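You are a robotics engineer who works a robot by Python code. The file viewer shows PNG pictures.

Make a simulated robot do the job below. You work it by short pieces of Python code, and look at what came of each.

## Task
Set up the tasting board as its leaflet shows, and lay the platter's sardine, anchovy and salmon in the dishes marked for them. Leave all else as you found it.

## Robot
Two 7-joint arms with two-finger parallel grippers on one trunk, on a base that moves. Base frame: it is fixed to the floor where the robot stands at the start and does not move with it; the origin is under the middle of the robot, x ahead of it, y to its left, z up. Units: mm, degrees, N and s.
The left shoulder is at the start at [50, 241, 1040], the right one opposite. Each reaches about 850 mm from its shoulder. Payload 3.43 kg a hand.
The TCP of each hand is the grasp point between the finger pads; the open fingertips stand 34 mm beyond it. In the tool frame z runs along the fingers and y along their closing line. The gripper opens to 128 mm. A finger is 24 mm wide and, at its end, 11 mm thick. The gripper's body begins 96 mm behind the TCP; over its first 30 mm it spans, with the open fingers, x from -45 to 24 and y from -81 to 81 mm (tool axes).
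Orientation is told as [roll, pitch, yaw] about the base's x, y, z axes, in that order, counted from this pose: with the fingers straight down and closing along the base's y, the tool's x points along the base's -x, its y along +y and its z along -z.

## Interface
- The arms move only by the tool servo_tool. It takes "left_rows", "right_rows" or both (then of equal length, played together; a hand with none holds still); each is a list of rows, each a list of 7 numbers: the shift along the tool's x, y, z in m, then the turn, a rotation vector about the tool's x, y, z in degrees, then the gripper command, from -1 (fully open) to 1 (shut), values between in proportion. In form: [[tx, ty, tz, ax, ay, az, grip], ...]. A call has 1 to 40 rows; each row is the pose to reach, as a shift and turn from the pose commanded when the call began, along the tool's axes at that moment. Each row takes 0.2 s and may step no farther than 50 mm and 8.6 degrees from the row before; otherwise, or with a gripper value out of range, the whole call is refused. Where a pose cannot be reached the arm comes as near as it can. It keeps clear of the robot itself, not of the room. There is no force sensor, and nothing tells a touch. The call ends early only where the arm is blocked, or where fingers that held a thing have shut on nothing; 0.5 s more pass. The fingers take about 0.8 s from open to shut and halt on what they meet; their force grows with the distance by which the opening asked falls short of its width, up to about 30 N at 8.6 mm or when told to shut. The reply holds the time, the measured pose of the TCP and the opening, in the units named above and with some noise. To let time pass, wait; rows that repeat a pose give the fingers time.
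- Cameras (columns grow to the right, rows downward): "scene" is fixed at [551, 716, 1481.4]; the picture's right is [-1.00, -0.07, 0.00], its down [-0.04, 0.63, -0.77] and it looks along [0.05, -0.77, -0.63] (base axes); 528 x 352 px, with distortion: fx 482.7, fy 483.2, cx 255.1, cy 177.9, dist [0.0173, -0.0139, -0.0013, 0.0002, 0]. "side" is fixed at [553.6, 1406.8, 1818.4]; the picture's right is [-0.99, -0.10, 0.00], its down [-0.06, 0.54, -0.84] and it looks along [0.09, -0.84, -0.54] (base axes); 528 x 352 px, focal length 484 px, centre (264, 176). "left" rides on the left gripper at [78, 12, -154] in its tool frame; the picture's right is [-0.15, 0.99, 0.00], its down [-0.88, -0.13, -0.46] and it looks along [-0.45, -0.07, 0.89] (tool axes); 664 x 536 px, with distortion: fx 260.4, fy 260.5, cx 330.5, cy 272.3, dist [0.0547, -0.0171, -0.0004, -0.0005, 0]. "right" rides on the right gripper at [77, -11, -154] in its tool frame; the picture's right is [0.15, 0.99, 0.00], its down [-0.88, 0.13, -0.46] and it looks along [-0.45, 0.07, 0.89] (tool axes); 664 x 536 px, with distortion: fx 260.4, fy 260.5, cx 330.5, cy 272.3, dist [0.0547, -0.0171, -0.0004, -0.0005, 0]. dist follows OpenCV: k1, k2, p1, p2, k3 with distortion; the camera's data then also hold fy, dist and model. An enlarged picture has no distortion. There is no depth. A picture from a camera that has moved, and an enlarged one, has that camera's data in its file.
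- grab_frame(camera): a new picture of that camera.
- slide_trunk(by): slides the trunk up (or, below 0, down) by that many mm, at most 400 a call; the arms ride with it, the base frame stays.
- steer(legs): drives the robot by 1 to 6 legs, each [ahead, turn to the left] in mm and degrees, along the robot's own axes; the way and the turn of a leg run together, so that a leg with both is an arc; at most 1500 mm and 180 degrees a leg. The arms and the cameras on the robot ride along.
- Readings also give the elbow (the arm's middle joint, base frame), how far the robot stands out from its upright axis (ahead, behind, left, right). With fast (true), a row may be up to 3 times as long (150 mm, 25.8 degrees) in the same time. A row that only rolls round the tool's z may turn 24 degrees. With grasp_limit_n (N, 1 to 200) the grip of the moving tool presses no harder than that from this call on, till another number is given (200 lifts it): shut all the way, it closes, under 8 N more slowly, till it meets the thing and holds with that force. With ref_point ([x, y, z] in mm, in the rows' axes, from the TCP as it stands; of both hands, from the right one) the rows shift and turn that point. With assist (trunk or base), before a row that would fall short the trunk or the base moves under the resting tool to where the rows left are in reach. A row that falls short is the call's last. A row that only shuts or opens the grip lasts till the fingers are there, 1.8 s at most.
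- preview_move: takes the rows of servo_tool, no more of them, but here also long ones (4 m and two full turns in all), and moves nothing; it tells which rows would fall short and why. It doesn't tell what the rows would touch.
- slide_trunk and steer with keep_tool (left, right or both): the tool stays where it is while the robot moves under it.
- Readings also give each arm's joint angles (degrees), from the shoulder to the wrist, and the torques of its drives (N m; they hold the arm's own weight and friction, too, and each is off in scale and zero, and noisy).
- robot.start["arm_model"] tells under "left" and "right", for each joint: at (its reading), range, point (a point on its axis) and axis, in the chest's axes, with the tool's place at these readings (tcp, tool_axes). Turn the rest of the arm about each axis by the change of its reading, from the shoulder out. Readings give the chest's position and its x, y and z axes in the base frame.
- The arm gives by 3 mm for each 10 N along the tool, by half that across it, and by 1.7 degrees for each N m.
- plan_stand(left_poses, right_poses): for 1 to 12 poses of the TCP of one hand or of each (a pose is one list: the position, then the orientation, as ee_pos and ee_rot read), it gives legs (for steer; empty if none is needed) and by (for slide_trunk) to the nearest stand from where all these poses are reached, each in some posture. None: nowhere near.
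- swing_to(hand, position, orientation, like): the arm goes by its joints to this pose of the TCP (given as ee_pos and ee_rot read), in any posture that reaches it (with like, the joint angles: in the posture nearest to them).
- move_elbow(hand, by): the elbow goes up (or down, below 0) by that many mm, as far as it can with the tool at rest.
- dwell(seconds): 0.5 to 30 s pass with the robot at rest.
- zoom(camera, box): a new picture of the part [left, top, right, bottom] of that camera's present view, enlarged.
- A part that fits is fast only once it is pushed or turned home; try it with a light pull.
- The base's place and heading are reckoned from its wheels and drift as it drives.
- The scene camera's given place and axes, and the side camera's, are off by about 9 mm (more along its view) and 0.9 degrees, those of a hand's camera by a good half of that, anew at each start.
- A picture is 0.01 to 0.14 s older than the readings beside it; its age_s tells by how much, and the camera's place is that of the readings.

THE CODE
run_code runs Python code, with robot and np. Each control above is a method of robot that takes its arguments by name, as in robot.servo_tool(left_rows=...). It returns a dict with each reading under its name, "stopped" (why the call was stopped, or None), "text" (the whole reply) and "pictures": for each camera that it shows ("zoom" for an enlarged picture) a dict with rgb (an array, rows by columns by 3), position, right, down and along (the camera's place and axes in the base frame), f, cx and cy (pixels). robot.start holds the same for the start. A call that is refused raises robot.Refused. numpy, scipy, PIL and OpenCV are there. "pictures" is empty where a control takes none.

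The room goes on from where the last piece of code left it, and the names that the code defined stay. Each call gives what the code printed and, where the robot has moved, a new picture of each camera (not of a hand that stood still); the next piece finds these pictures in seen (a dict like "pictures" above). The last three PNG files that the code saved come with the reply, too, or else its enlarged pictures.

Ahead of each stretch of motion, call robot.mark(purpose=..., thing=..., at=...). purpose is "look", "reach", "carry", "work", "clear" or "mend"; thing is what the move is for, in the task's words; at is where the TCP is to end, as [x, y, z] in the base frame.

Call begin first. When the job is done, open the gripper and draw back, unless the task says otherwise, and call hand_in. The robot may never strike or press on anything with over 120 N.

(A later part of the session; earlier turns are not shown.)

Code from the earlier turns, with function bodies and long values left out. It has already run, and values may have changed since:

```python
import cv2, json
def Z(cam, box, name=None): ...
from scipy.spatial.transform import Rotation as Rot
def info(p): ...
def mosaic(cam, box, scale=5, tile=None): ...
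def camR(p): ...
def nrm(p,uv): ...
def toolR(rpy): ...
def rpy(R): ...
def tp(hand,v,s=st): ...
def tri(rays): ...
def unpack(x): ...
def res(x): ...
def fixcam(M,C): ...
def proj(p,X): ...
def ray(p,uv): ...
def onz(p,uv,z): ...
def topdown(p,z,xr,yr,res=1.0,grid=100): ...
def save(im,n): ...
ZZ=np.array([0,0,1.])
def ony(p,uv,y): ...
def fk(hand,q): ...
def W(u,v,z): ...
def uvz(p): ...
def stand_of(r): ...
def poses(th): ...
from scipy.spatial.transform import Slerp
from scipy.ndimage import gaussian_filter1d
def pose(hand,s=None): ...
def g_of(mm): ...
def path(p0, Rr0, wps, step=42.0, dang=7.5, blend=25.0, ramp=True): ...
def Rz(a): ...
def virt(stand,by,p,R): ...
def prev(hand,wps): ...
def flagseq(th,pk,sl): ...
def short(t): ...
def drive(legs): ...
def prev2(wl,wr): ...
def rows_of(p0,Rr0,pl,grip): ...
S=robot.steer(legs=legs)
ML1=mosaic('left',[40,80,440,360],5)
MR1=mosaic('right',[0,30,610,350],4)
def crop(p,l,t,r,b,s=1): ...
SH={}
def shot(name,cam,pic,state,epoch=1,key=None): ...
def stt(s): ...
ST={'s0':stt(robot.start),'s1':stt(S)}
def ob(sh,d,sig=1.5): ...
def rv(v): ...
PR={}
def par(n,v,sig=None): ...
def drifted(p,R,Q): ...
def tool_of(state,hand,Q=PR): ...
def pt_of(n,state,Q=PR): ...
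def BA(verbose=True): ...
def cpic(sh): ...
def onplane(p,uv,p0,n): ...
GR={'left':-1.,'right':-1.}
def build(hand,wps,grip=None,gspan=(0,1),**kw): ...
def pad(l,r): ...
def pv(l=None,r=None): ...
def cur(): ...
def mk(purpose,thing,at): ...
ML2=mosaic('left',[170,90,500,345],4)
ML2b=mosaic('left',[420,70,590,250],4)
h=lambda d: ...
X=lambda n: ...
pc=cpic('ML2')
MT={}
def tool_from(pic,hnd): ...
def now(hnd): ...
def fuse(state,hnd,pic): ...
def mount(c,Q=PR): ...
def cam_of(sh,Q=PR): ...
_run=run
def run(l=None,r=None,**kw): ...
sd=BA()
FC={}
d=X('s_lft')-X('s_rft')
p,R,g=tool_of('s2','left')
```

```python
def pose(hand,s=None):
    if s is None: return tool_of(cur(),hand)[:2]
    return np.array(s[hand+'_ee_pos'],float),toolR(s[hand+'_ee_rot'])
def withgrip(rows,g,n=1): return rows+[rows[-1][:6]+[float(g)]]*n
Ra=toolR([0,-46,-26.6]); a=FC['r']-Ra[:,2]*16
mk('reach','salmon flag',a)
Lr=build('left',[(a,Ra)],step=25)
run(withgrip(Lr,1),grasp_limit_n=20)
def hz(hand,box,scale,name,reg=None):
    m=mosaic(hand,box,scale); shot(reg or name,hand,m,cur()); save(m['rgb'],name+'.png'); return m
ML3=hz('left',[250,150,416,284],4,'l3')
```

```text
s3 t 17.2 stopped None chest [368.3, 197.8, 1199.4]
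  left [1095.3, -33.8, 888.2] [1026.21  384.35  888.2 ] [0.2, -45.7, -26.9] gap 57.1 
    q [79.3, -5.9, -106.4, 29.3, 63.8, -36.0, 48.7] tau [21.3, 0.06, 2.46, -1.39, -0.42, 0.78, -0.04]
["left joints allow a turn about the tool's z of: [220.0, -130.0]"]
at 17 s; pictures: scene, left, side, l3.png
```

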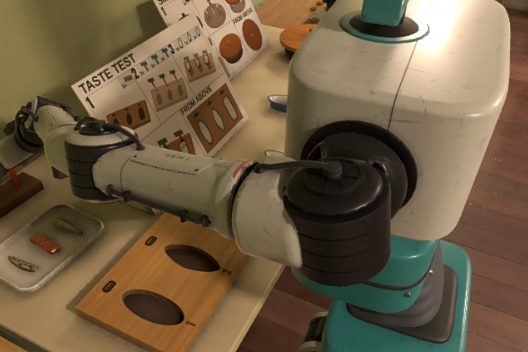

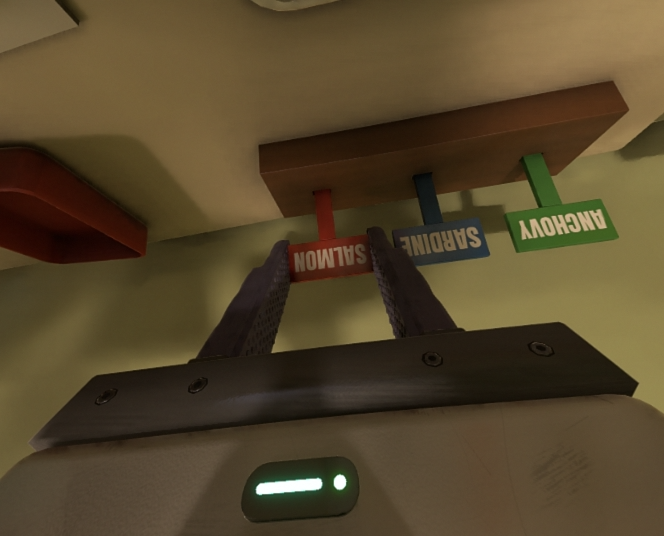

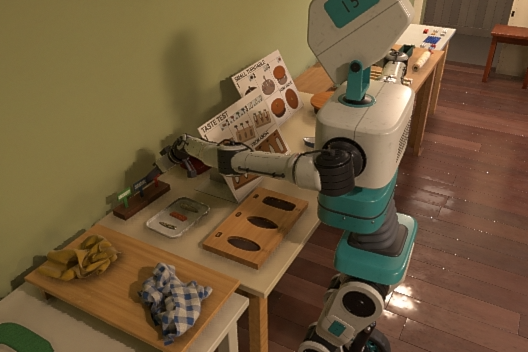

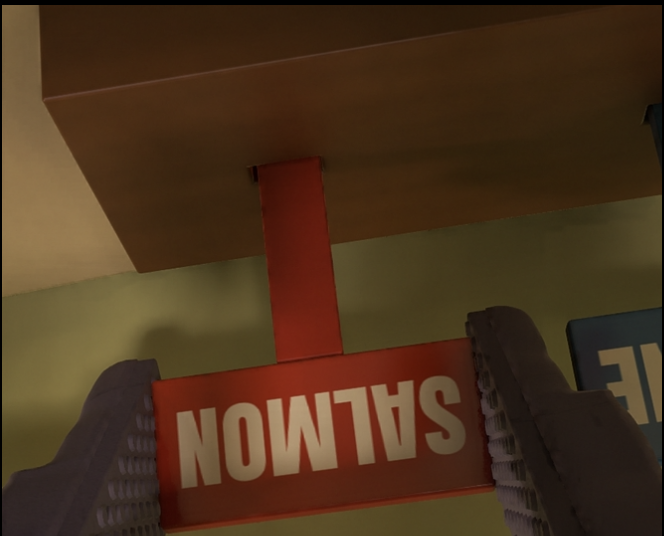

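```python
def path(p0,Rr0,wps,step=42.,dang=7.5,blend=25.,r0=(0.35,0.7),r1=(0.3,0.65)):
    ps=[np.array(p0,float)]+[np.array(w[0],float) for w in wps]; Rs=[Rr0]+[w[1] for w in wps]
    seg=[max(np.linalg.norm(ps[i+1]-ps[i]),np.degrees(Rot.from_matrix(Rs[i].T@Rs[i+1]).magnitude())*step/dang,1e-3) for i in range(len(wps))]
    s=np.r_[0,np.cumsum(seg)]; N=max(int(s[-1]*2),20); ss=np.linspace(0,s[-1],N)
    Pp=np.stack([np.interp(ss,s,[p[i] for p in ps]) for i in range(3)],1)
    Q=Slerp(s,Rot.from_matrix(Rs))(np.clip(ss,0,s[-1])).as_quat()
    for i in range(1,N):
        if Q[i]@Q[i-1]<0: Q[i]*=-1
    D=np.hstack([Pp,Q])
    if len(wps)>1 and blend>0:
        sig=blend/2/(s[-1]/N); E=np.vstack([2*D[0]-D[:0:-1],D,2*D[-1]-D[-2::-1]])
        D=gaussian_filter1d(E,sig,axis=0,mode='nearest')[N-1:2*N-1]
    dl=np.maximum(np.linalg.norm(np.diff(D[:,:3],axis=0),axis=1),np.degrees((Rot.from_quat(D[:-1,3:]).inv()*Rot.from_quat(D[1:,3:])).magnitude())*step/dang)+1e-9
    ss=np.r_[0,np.cumsum(dl)]; L=ss[-1]
    n=max(1,int(np.ceil(L/step)))
    while True:
        w=np.ones(n)
        for i,a in enumerate(r0):
            if i<n: w[i]=min(w[i],a)
        for i,a in enumerate(r1):
            if i<n: w[-1-i]=min(w[-1-i],a)
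        if L/w.sum()<=step: break
        n+=1
    t=np.cumsum(w)/w.sum()*L
    out=np.stack([np.interp(t,ss,D[:,i]) for i in range(7)],1)
    return [(o[:3],Rot.from_quat(o[3:]).as_matrix()) for o in out]
def build(hand,wps,grip=None,gspan=(0,1),pre=(),post=(),**kw):
    # pre: world offsets played first (straight, relative); post: world offsets from the last waypoint
    p0,Rr0=pose(hand); pl=[(p0+np.array(o,float),Rr0) for o in pre]
    if pre: kw.setdefault('r0',(0.7,))
    if wps: pl+=path(*(pl[-1] if pl else (p0,Rr0)),wps,**kw)
    e=pl[-1]; pl+=[(e[0]+np.array(o,float),e[1]) for o in post]; n=len(pl)
    g1=GR[hand] if grip is None else grip
    gs=[GR[hand]+(g1-GR[hand])*float(np.clip(((i+1)/n-gspan[0])/max(gspan[1]-gspan[0],1e-6),0,1)) for i in range(n)]
    return rows_of(p0,Rr0,pl,gs)
Rb=toolR([0,-46,-22.8]); b=X('slot3')+ZZ*(54.4+29)-Rb[:,2]*16
Lr=build('left',[(W(1015,388,945),Ra),(W(950,448,950),Ra),(W(730,430,945),Rb),(W(680,330,935),Rb),(b,Rb)],pre=[ZZ*8,ZZ*26],blend=40)
t=pv(Lr); print(t,len(Lr))
assert 'every row' in t
mk('carry','salmon flag',b)
run(Lr); print(b)
ML4=hz('left',[265,110,376,200],6,'l4')
def fz(cam,Xw,name,half=44):
    pc=fixcam(robot.start['pictures'][cam],cam_of('MS' if cam=='scene' else 'MD')); u_,v_=proj(pc,Xw)
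    hh=half*2/3; l=int(np.clip(u_-half,0,528-2*half)); t=int(np.clip(v_-hh,0,352-2*hh))
    p=Z(cam,[l,t,l+2*half,int(t+2*hh)]); p=crop(p,0,0,528,352,2); shot(name,cam,p,cur()); save(p['rgb'],name+'.png'); return p
fz('side',X('slot3')+ZZ*30,'d4'); fz('scene',X('slot3')+ZZ*30,'c4');
```

```text
every row is in reach 16
s4 t 20.8 stopped None chest [367.4, 198.4, 1202.5]
  left [722.0, -0.9, 921.5] [668.34 273.13 921.5 ] [-0.4, -46.2, -22.6] gap 57.1 
    q [84.5, -4.2, -109.1, 112.8, 36.3, -96.8, 118.6] tau [12.98, -0.11, 5.54, 0.37, -0.77, -0.31, -0.05]
["left joints allow a turn about the tool's z of: [100.0, -120.0]"]
[724.5   -1.56 919.57]
at 21 s; pictures: scene, left, side, l4.png, d4.png, c4.png
```

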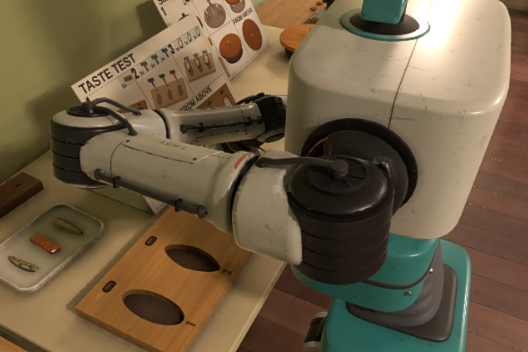

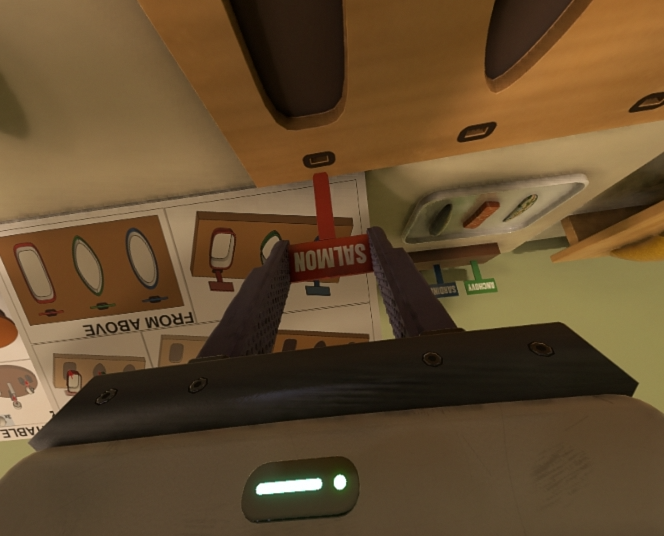

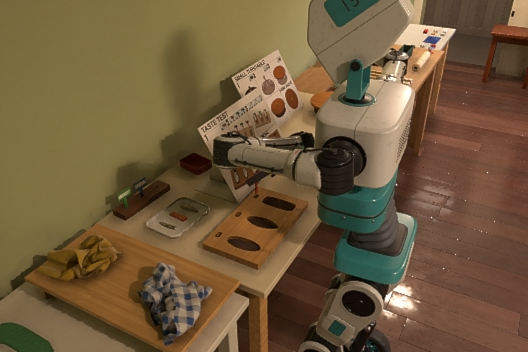

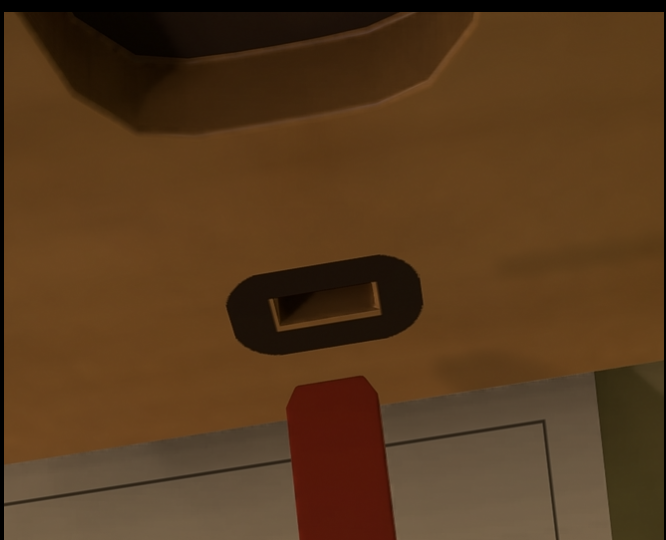

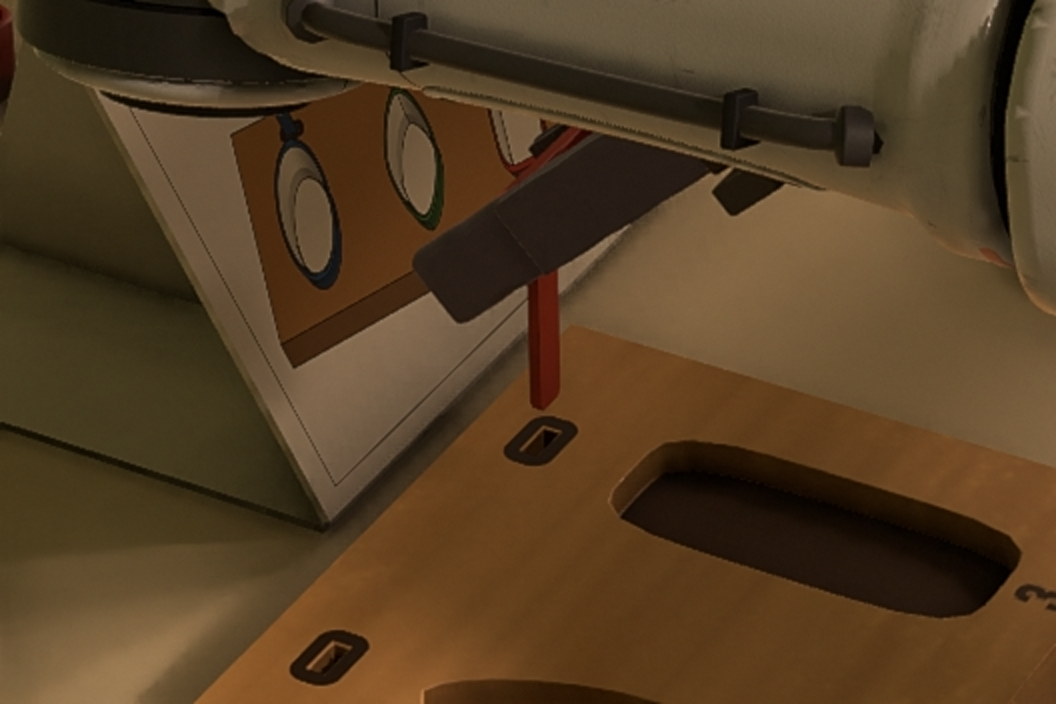

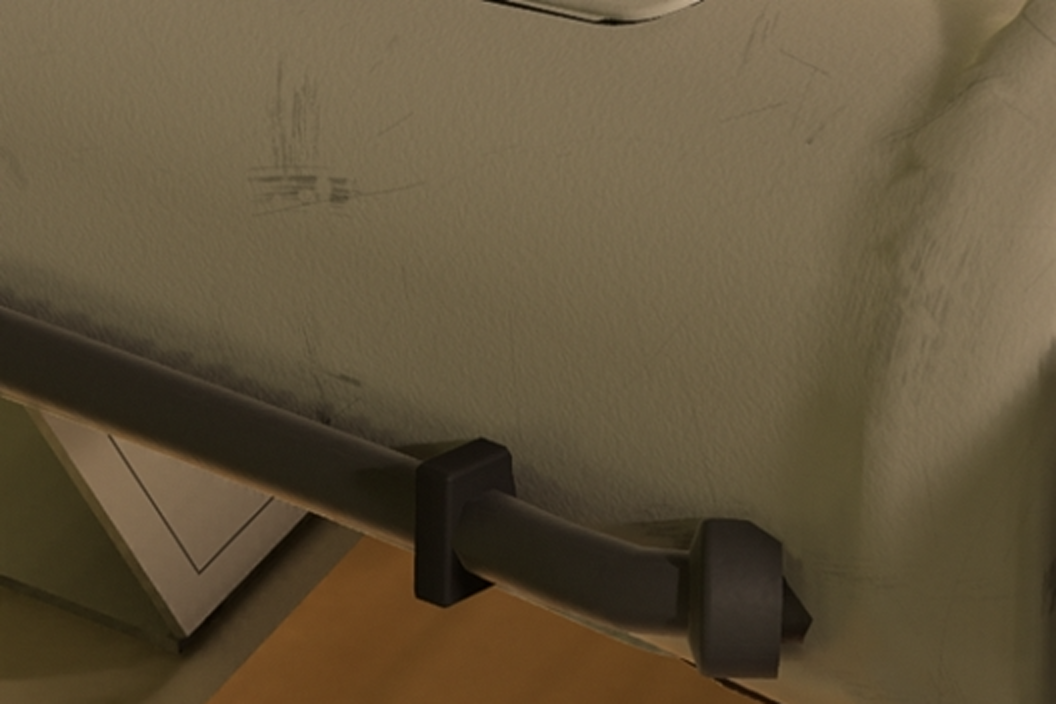

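```python
def big(sh,l,t,r,b,s,name,gain=1.6):
    p=crop(SH[sh]['pic'],l,t,r,b,s); shot(name,SH[sh]['cam'],p,SH[sh]['state']); save((p['rgb']*gain).clip(0,255).astype(np.uint8),name+'.png'); return p
big('d4',470,260,620,480,5,'d4b')
hz('left',[230,90,530,224],4,'l4w');
```

```text
at 21 s; pictures: d4b.png, l4w.png
```

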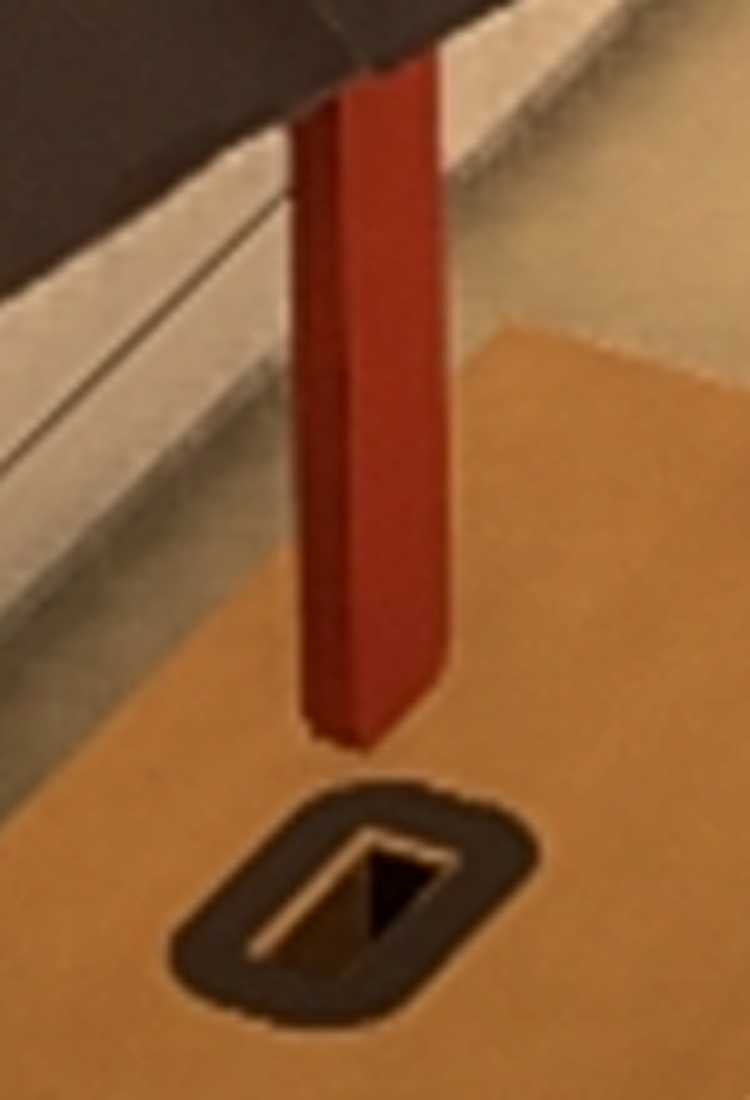

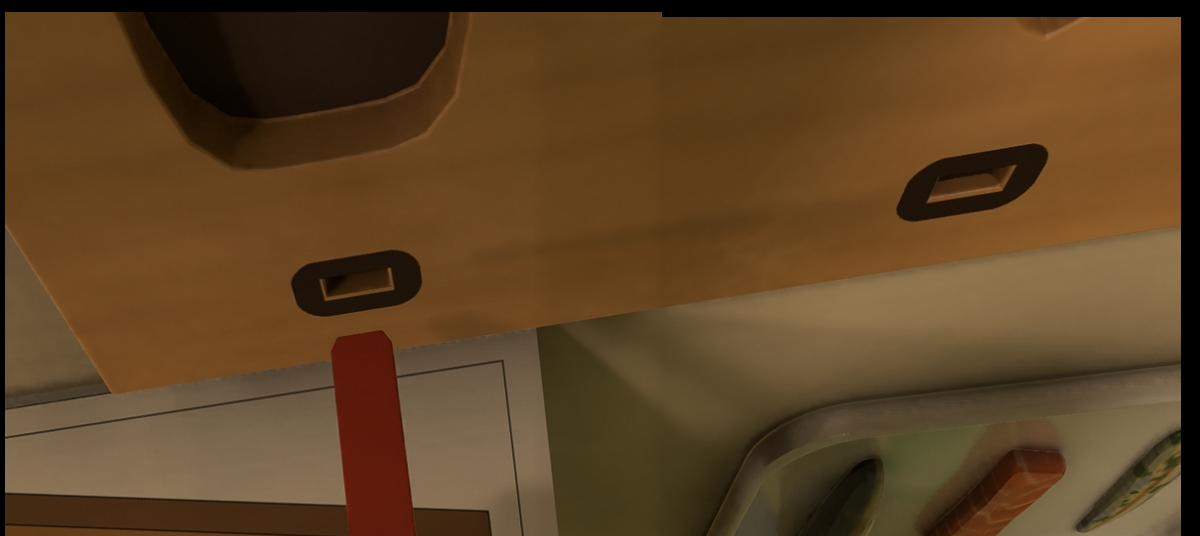

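```python
ob('l4w',{'slot3':(356.5,283.5),'slot2':(972,183),'b_rb':(112,393)})
ob('l3',{'s_rft':(43,99),'s_rbt':(138,273)})
sd=BA()
UB=Rz(-22.8)@[1,0,0]; VB=Rz(-22.8)@[0,1,0]; RB=Rz(-22.8)
def anchored(sh,uv,Xw):
    p=cpic(sh); o,d=ray(p,uv); e=(Xw-o)-d*((Xw-o)@d); p['position']=o+e; return p
sl=X('slot3'); pa=anchored('l4',(325,305),sl); pb=anchored('d4b',(355,904),sl)
print('slot corners',[(onz(pa,uv,sl[2])-sl)@RB for uv in [(269,299),(378,282),(382,315),(277,332)]])
tipf=tri([ray(pa,(330,381)),ray(pb,(401,720))]); print('tip front',(tipf-sl)@RB, proj(pa,tipf),proj(pb,tipf))
print('stem w',[(onplane(pa,uv,tipf,UB)-sl)@RB for uv in [(287,408),(378,394),(300,539),(396,539),(297,386),(363,376)]])
print('side',[(onplane(pb,uv,tipf,VB)-sl)@RB for uv in [(389.5,100),(401,640),(375.5,640),(364.5,120)]])
p,R=pose('left'); print(p,rpy(R),(p+R[:,2]*16-sl)@RB, PR[('e','s4','left')])
```

```text
cost 32.40782171991997 193
  big ML1 ('left', 't', -1, -1) [0.02 2.66]
slot corners [array([-2.82, -7.11,  0.  ]), array([-2.66,  7.51,  0.  ]), array([3.68, 7.3 , 0.  ]), array([ 3.68, -7.21,  0.  ])]
tip front [-3.28 -0.13 14.37] [330.16 379.59] [399.89 717.29]
stem w [array([-3.28, -6.08, 17.62]), array([-3.28,  5.8 , 17.68]), array([-3.28, -6.05, 37.04]), array([-3.28,  5.92, 39.1 ]), array([-3.28, -4.5 , 14.54]), array([-3.28,  4.15, 14.62])]
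side [array([-3.51, -0.13, 57.89]), array([-3.47, -0.13, 19.94]), array([-1.74, -0.13, 19.38]), array([-1.8 , -0.13, 55.97])]
[722.33  -0.52 921.  ] [ -0.39 -46.24 -22.52] [-2.    0.16 84.29] [ 0.14  0.28 -0.36  0.02 -0.    0.01]
at 21 s; pictures: none, as the robot has not moved
```

```python
o=UB*1.9+VB*0.15
mk('carry','salmon flag',p+o-ZZ*32)
run(build('left',[],pre=[o-ZZ*z for z in (7,12,17,23,28,32)]))
hz('left',[265,140,376,230],6,'l5'); fz('side',X('slot3')+ZZ*30,'d5');
p,R=pose('left'); print((p+R[:,2]*16-sl)@RB)
```

```text
s5 t 22.4 stopped None chest [367.2, 198.6, 1202.3]
  left [725.7, -1.9, 888.7] [672.15 273.61 888.7 ] [-0.5, -46.2, -22.6] gap 57.1 
    q [81.1, -4.4, -112.8, 109.6, 32.2, -94.2, 119.4] tau [12.93, -0.43, 5.33, 1.04, -0.71, -0.34, -0.05]
["left joints allow a turn about the tool's z of: [90.0, -110.0]"]
[ 1.83  0.24 51.69]
at 22 s; pictures: scene, left, side, l5.png, d5.png
```

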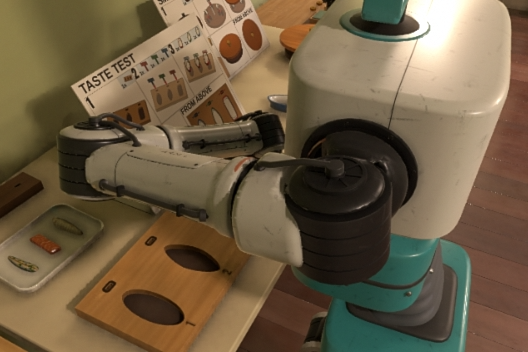

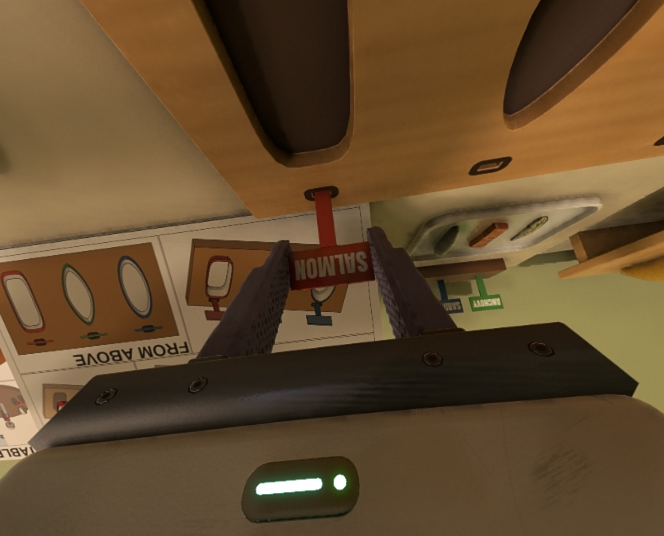

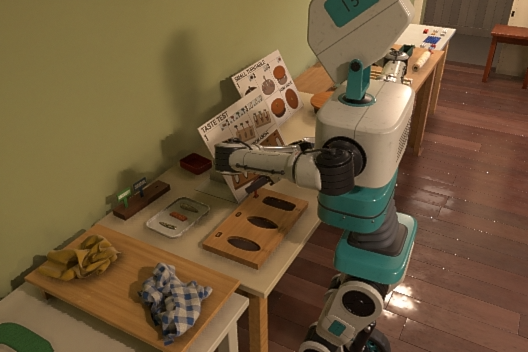

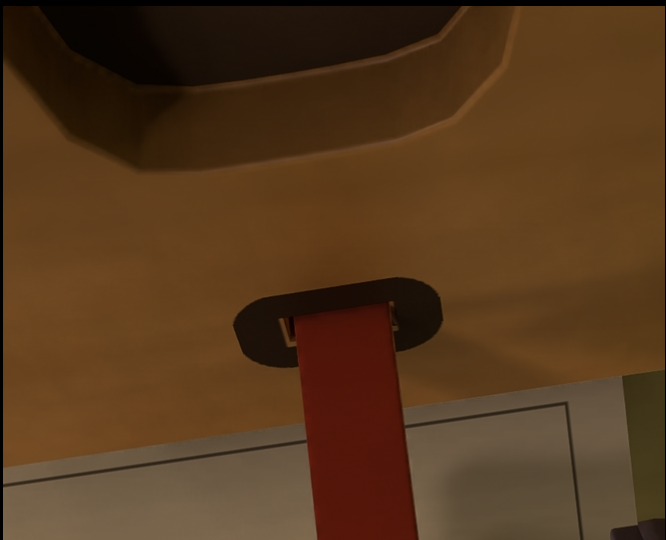

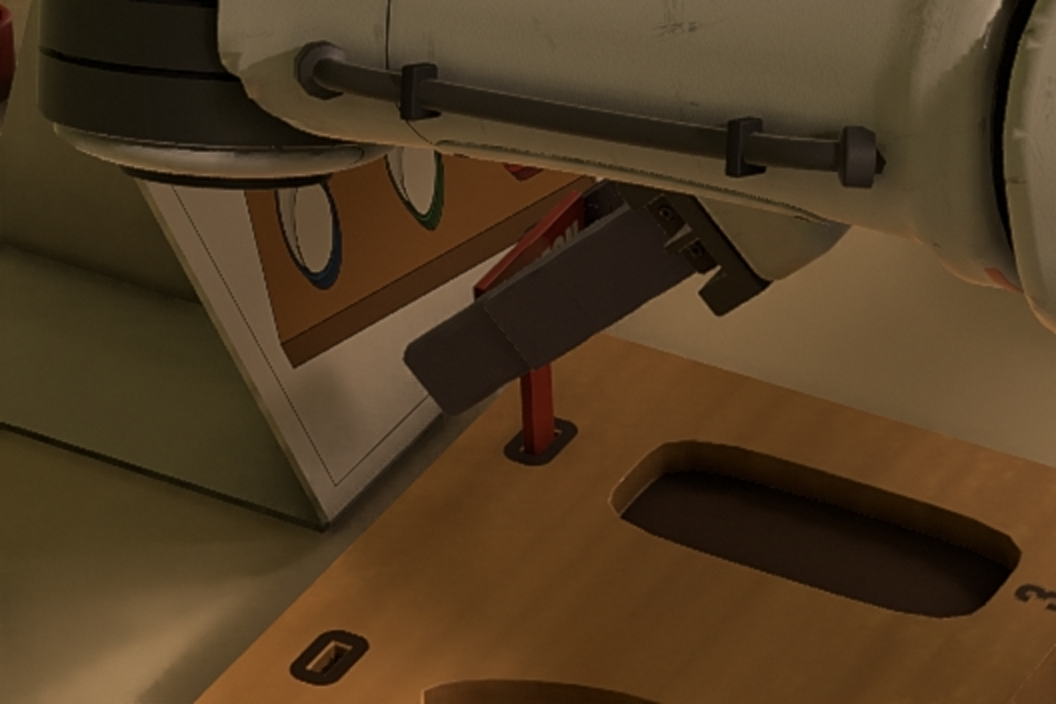

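```python
hz('left',[250,160,416,294],6,'l5b');
big('d5',440,170,640,480,3,'d5b');
```

```text
at 22 s; pictures: l5b.png, d5b.png
```

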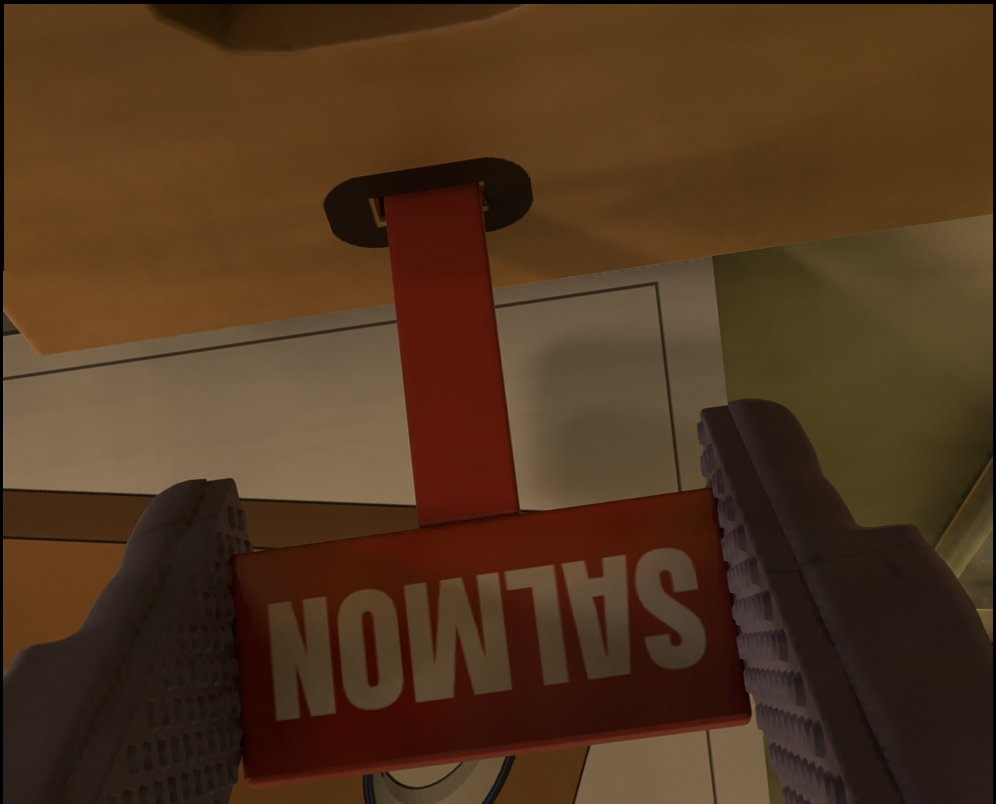

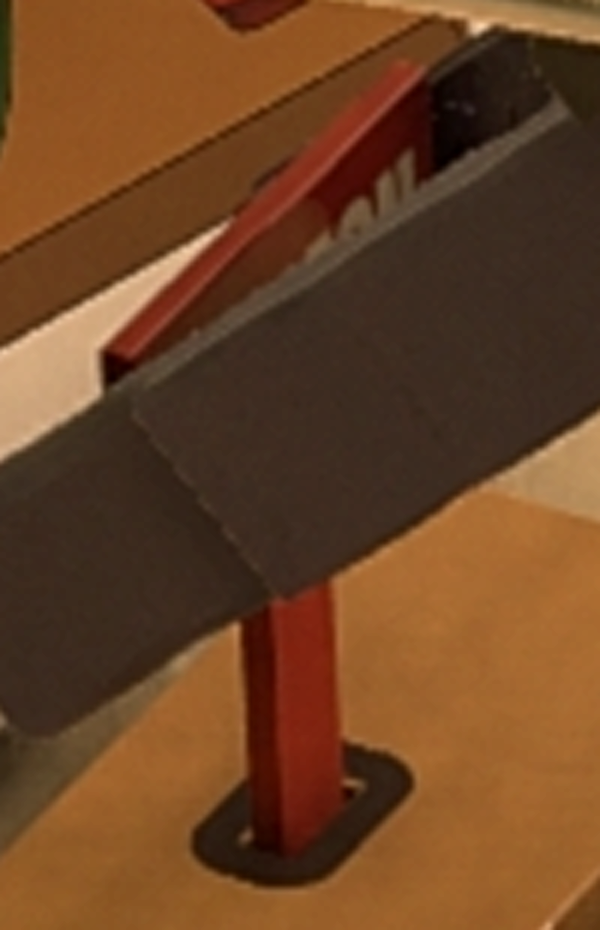

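```python
pa=anchored('l5b',(428,202.5),sl); pb=anchored('d5b',(303,813),sl)
for a_,b_ in [((750,713),(124,358)),((245,778),(418,66))]:
    q=tri([ray(pa,a_),ray(pb,b_)]); print('top',(q-sl)@RB,proj(pa,q),proj(pb,q))
print([(onplane(pa,uv,sl-UB*1.5,UB)-sl)@RB for uv in [(420,527),(519,513),(233,555),(713,489),(386,196),(478,183)]])
print('cam shift',(pa['position']-cpic('l5b')['position'])@RB)
big('ML1',1400,760,1490,820,8,'sl1',2.2); big('MR1',1295,742,1385,802,8,'sl3',2.5)
p=Z('left',[170,195,370,345]); save(cv2.resize(p['rgb'][::-1,::-1],None,fx=1.5,fy=1.5),'leaf.png')
print((cpic('ML1')['position']-X('slot1'))@RB,(cpic('MR1')['position']-sl)@RB)
```

```text
top [ 1.12 29.79 70.66] [749.73 713.67] [124.   358.85]
top [  1.52 -28.13  70.76] [244.36 779.16] [417.69  67.51]
[array([-1.5 , -4.8 , 44.05]), array([-1.5 ,  6.88, 44.  ]), array([ -1.5 , -27.18,  44.34]), array([-1.5 , 29.4 , 44.33]), array([-1.5 , -5.04, -0.84]), array([-1.5 ,  6.6 , -0.67])]
cam shift [-0.13  0.7  -0.28]
[-182.2    21.35  518.41] [-127.19  -40.44  457.73]
at 22 s; pictures: sl1.png, sl3.png, leaf.png
```

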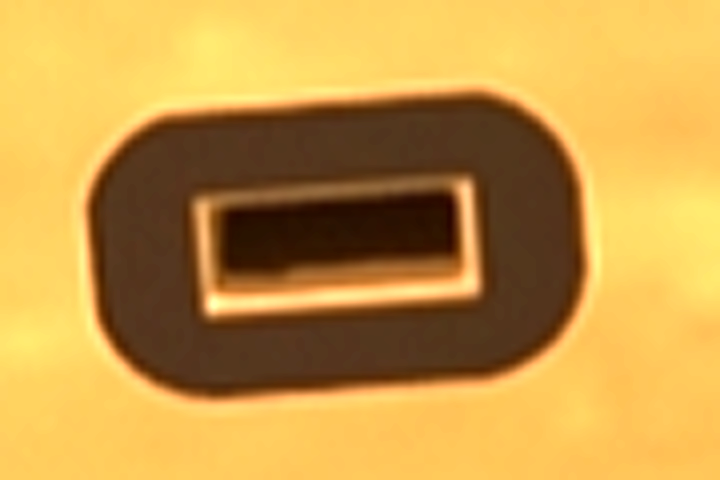

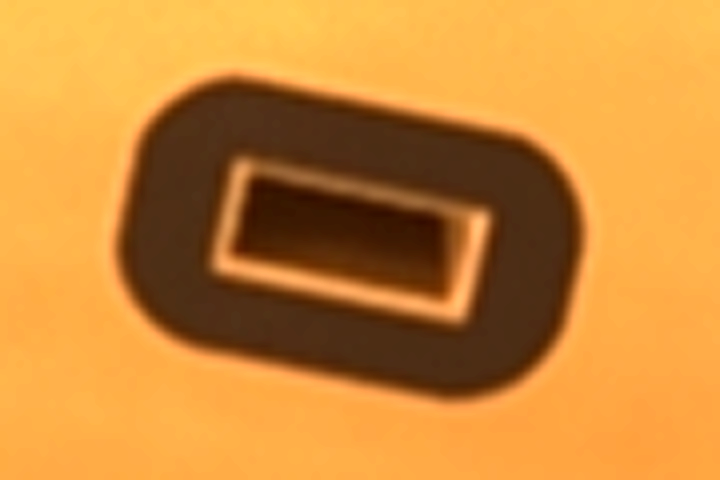

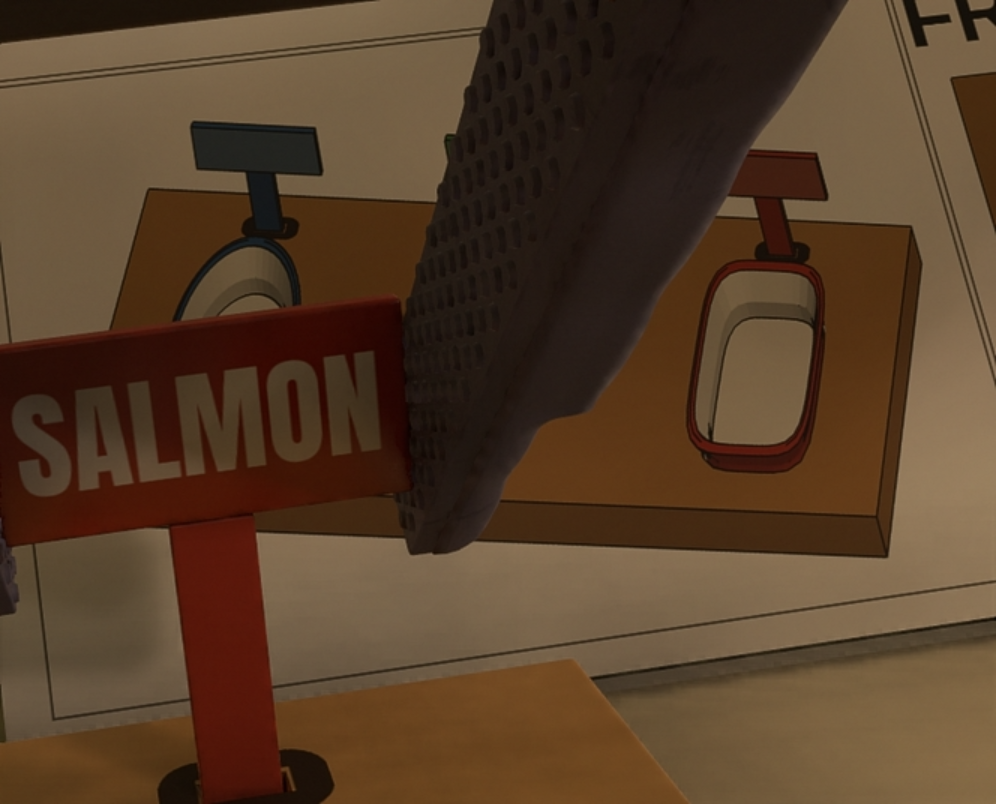

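```python
mL=mosaic('left',[170,200,360,335],6); shot('l5c','left',mL,cur())
o_=X('l_bl'); ex=X('l_br')-o_; ex/=np.linalg.norm(ex); ey=X('l_tl')-o_; ey-=ex*(ey@ex); ey/=np.linalg.norm(ey)
def rect(p,o,ex,ey,xr,yr,res):
    xs=np.arange(xr[0],xr[1],res); ys=np.arange(yr[1],yr[0],-res); Xg,Yg=np.meshgrid(xs,ys)
    uv=proj(p,o+Xg[...,None]*ex+Yg[...,None]*ey).astype(np.float32); return cv2.remap(p['rgb'],uv[...,0],uv[...,1],cv2.INTER_CUBIC)
ims=[rect(cpic(s_),o_,ex,ey,(25,200),(75,135),0.125) for s_ in ['l5c','MS','MR1']]
save((np.vstack(ims)*1.5).clip(0,255).astype(np.uint8),'rect.png')
```

```text
at 22 s; pictures: rect.png
```

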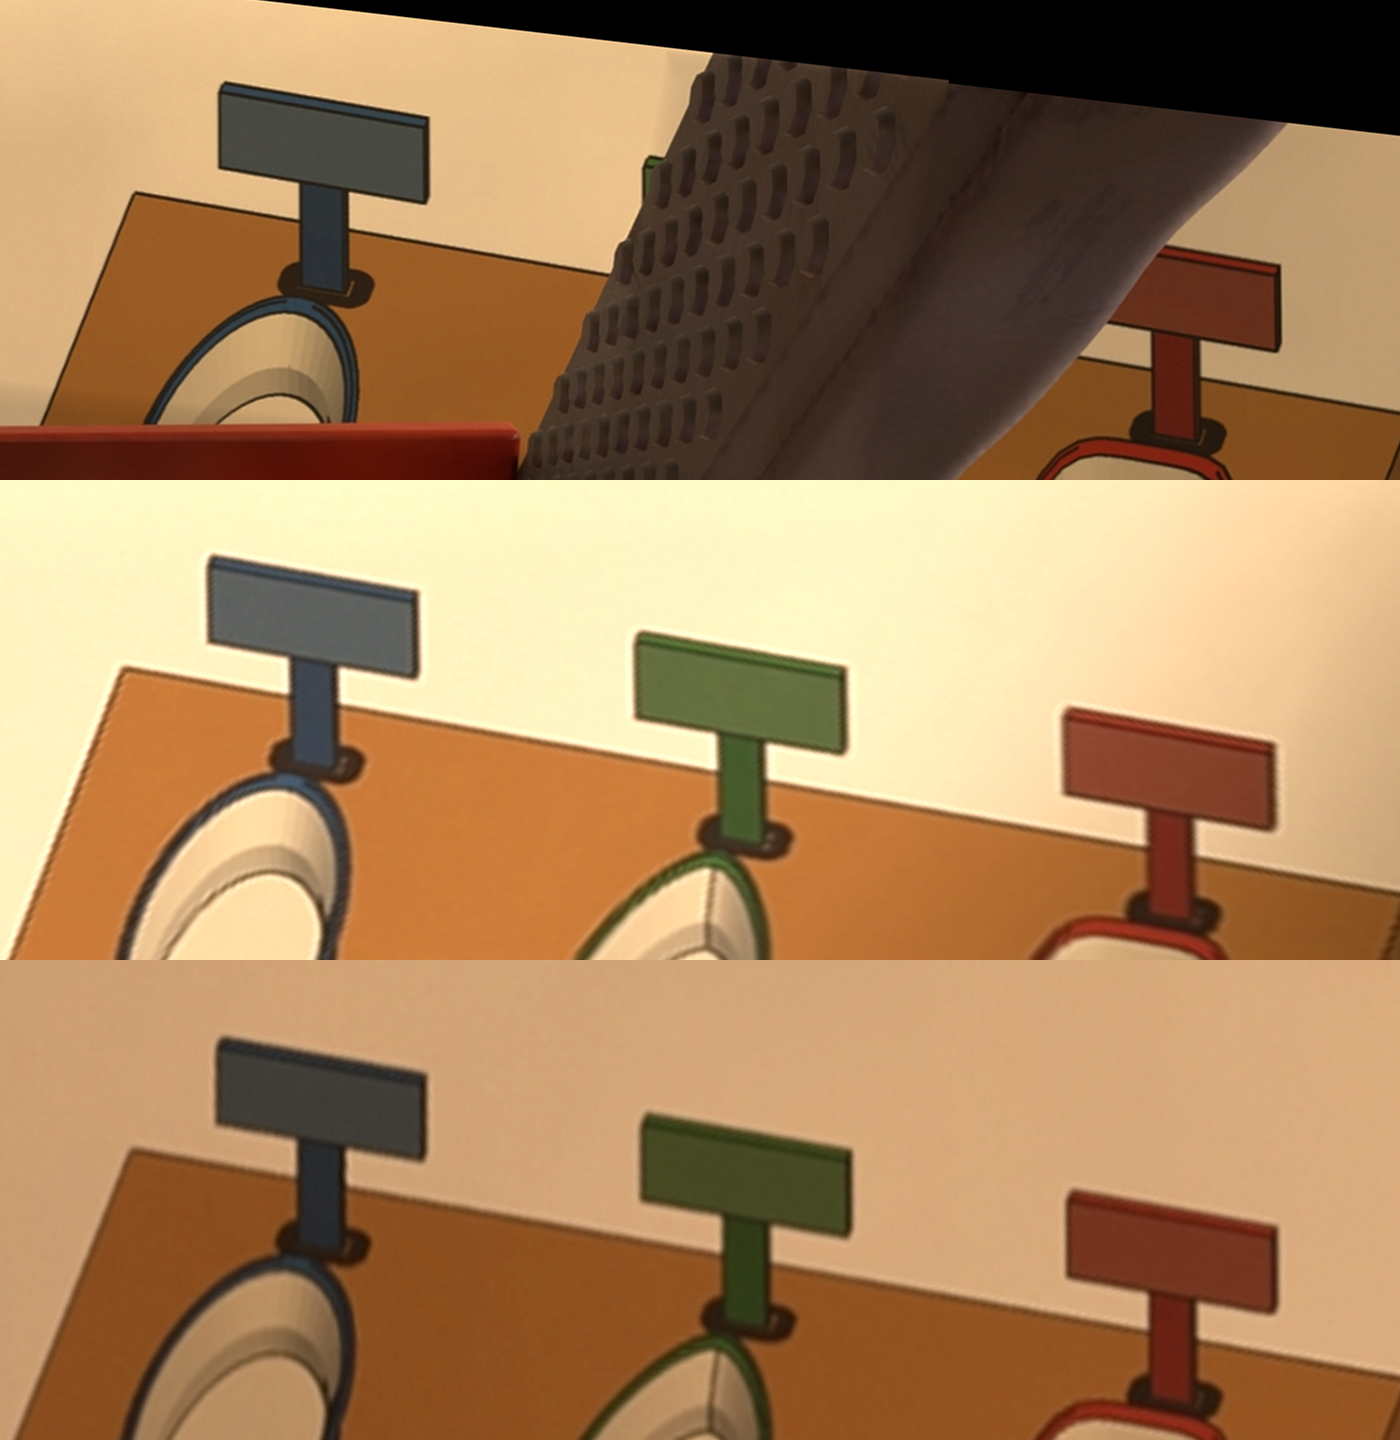

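```python
o=-UB*2.0-VB*0.6
mk('work','salmon flag',pose('left')[0]+o-ZZ*9)
run(build('left',[],pre=[o-ZZ*z for z in (2,6,9)]),grasp_limit_n=30)
hz('left',[250,160,416,294],6,'l6'); fz('side',X('slot3')+ZZ*30,'d6'); big('d6',440,170,640,480,3,'d6')
p,R=pose('left'); print((p+R[:,2]*16-sl)@RB)
```

```text
s6 t 23.2 stopped None chest [366.9, 198.8, 1200.0]
  left [726.2, -0.9, 882.8] [672.23 274.73 882.8 ] [-0.5, -46.8, -22.4] gap 56.6 
    q [81.4, -5.3, -114.3, 109.2, 31.9, -93.8, 121.0] tau [9.67, -1.01, 2.82, 0.9, 0.64, 0.57, 0.01]
["left joints allow a turn about the tool's z of: [80.0, -110.0]"]
[ 1.42  0.99 46.23]
at 23 s; pictures: scene, left, side, l6.png, d6.png
```

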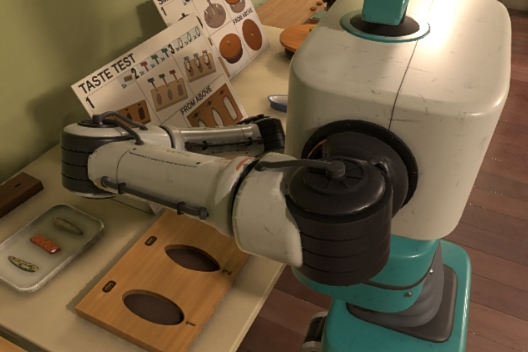

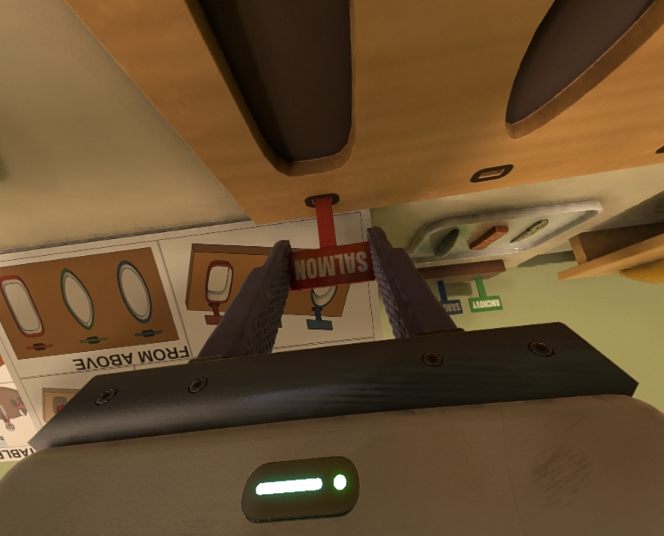

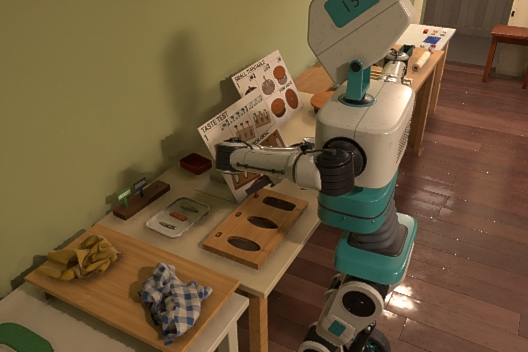

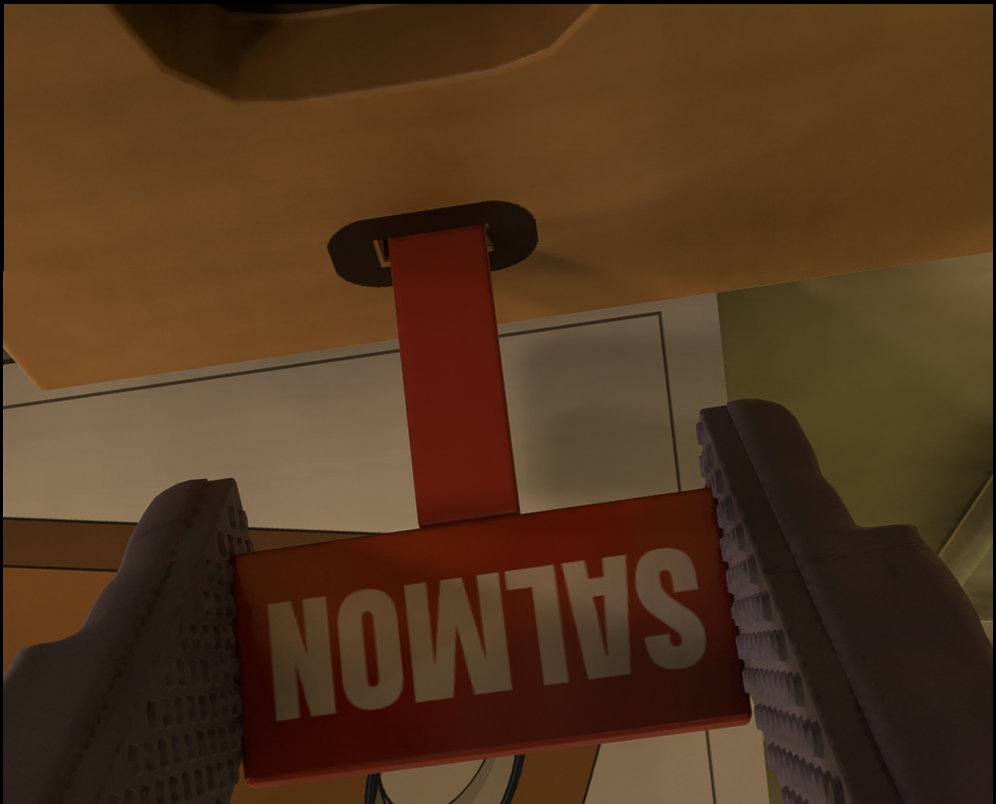

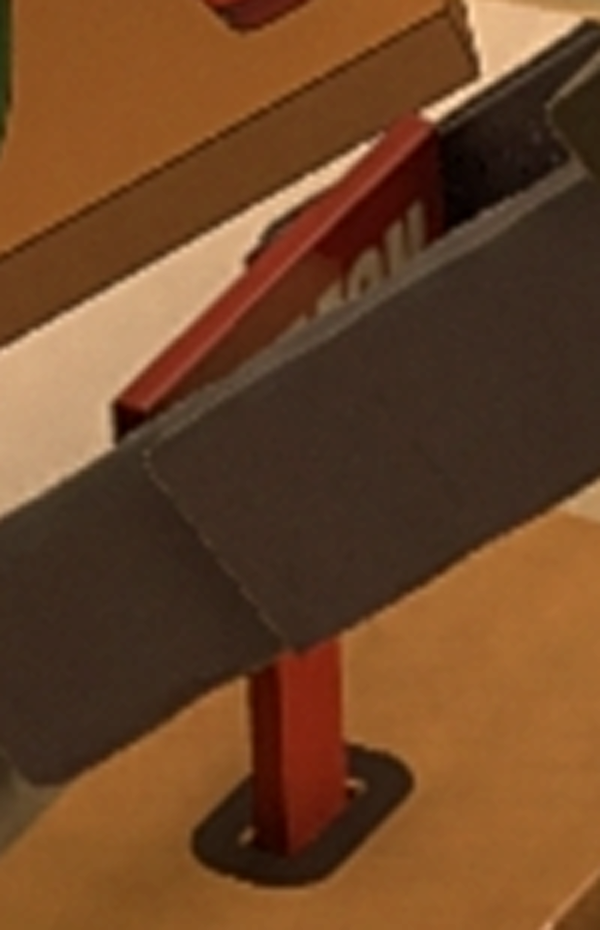

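```python
pa=anchored('l6',(433,243.5),sl)
print([(onplane(pa,uv,sl-UB*1.5,UB)-sl)@RB for uv in [(420,527),(519,513),(233,555),(713,489),(390,238),(483,225)]])
mk('work','salmon flag',pose('left')[0]-ZZ*1)
run(build('left',[],pre=[-ZZ*4]))
hz('left',[265,160,376,250],6,'l7');
```

```text
[array([-1.5 , -4.92, 37.97]), array([-1.5 ,  6.8 , 37.91]), array([ -1.5 , -27.37,  38.29]), array([-1.5 , 29.4 , 38.21]), array([-1.5 , -5.14, -0.73]), array([-1.5 ,  6.53, -0.6 ])]
s7 t 23.6 stopped None chest [366.4, 199.0, 1199.9]
  left [725.9, -0.6, 882.7] [671.84 274.89 882.7 ] [-0.6, -47.0, -22.4] gap 56.6 
    q [81.3, -5.2, -114.5, 109.3, 31.5, -93.9, 121.2] tau [5.86, 0.03, 1.11, 0.55, 1.39, 1.26, 0.01]
["left joints allow a turn about the tool's z of: [80.0, -110.0]"]
at 24 s; pictures: scene, side, l7.png
```

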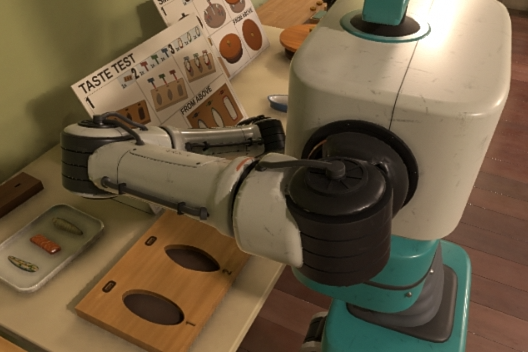

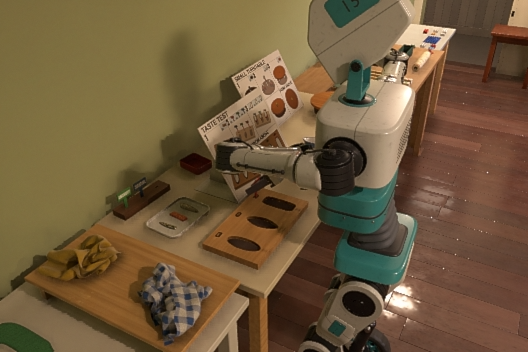

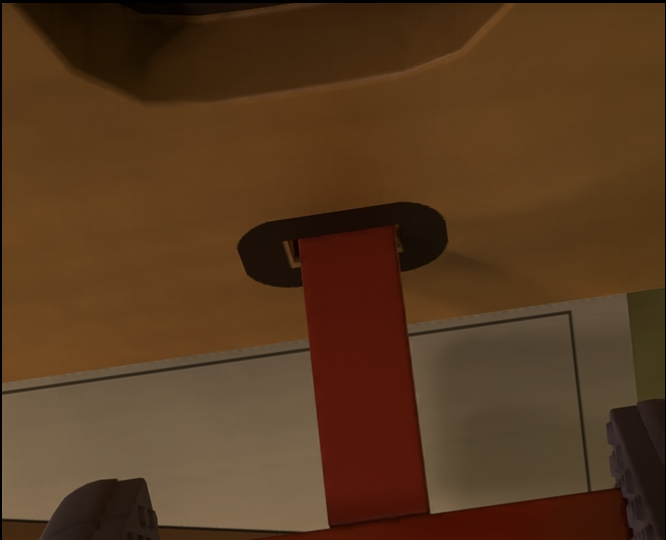

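```python
mk('work','salmon flag',pose('left')[0]+ZZ*1)
run(build('left',[],pre=[ZZ*6,ZZ*9.6]))
hz('left',[265,160,376,250],6,'l8');
```

```text
s8 t 24.3 stopped None chest [366.9, 198.5, 1200.3]
  left [726.0, 0.4, 883.3] [671.55 275.86 883.3 ] [-0.5, -46.5, -22.5] gap 56.6 
    q [81.5, -5.0, -113.9, 109.5, 32.3, -93.8, 120.6] tau [12.63, -1.91, 5.47, 0.88, -0.44, -0.33, -0.06]
["left joints allow a turn about the tool's z of: [90.0, -110.0]"]
at 24 s; pictures: scene, side, l8.png
```

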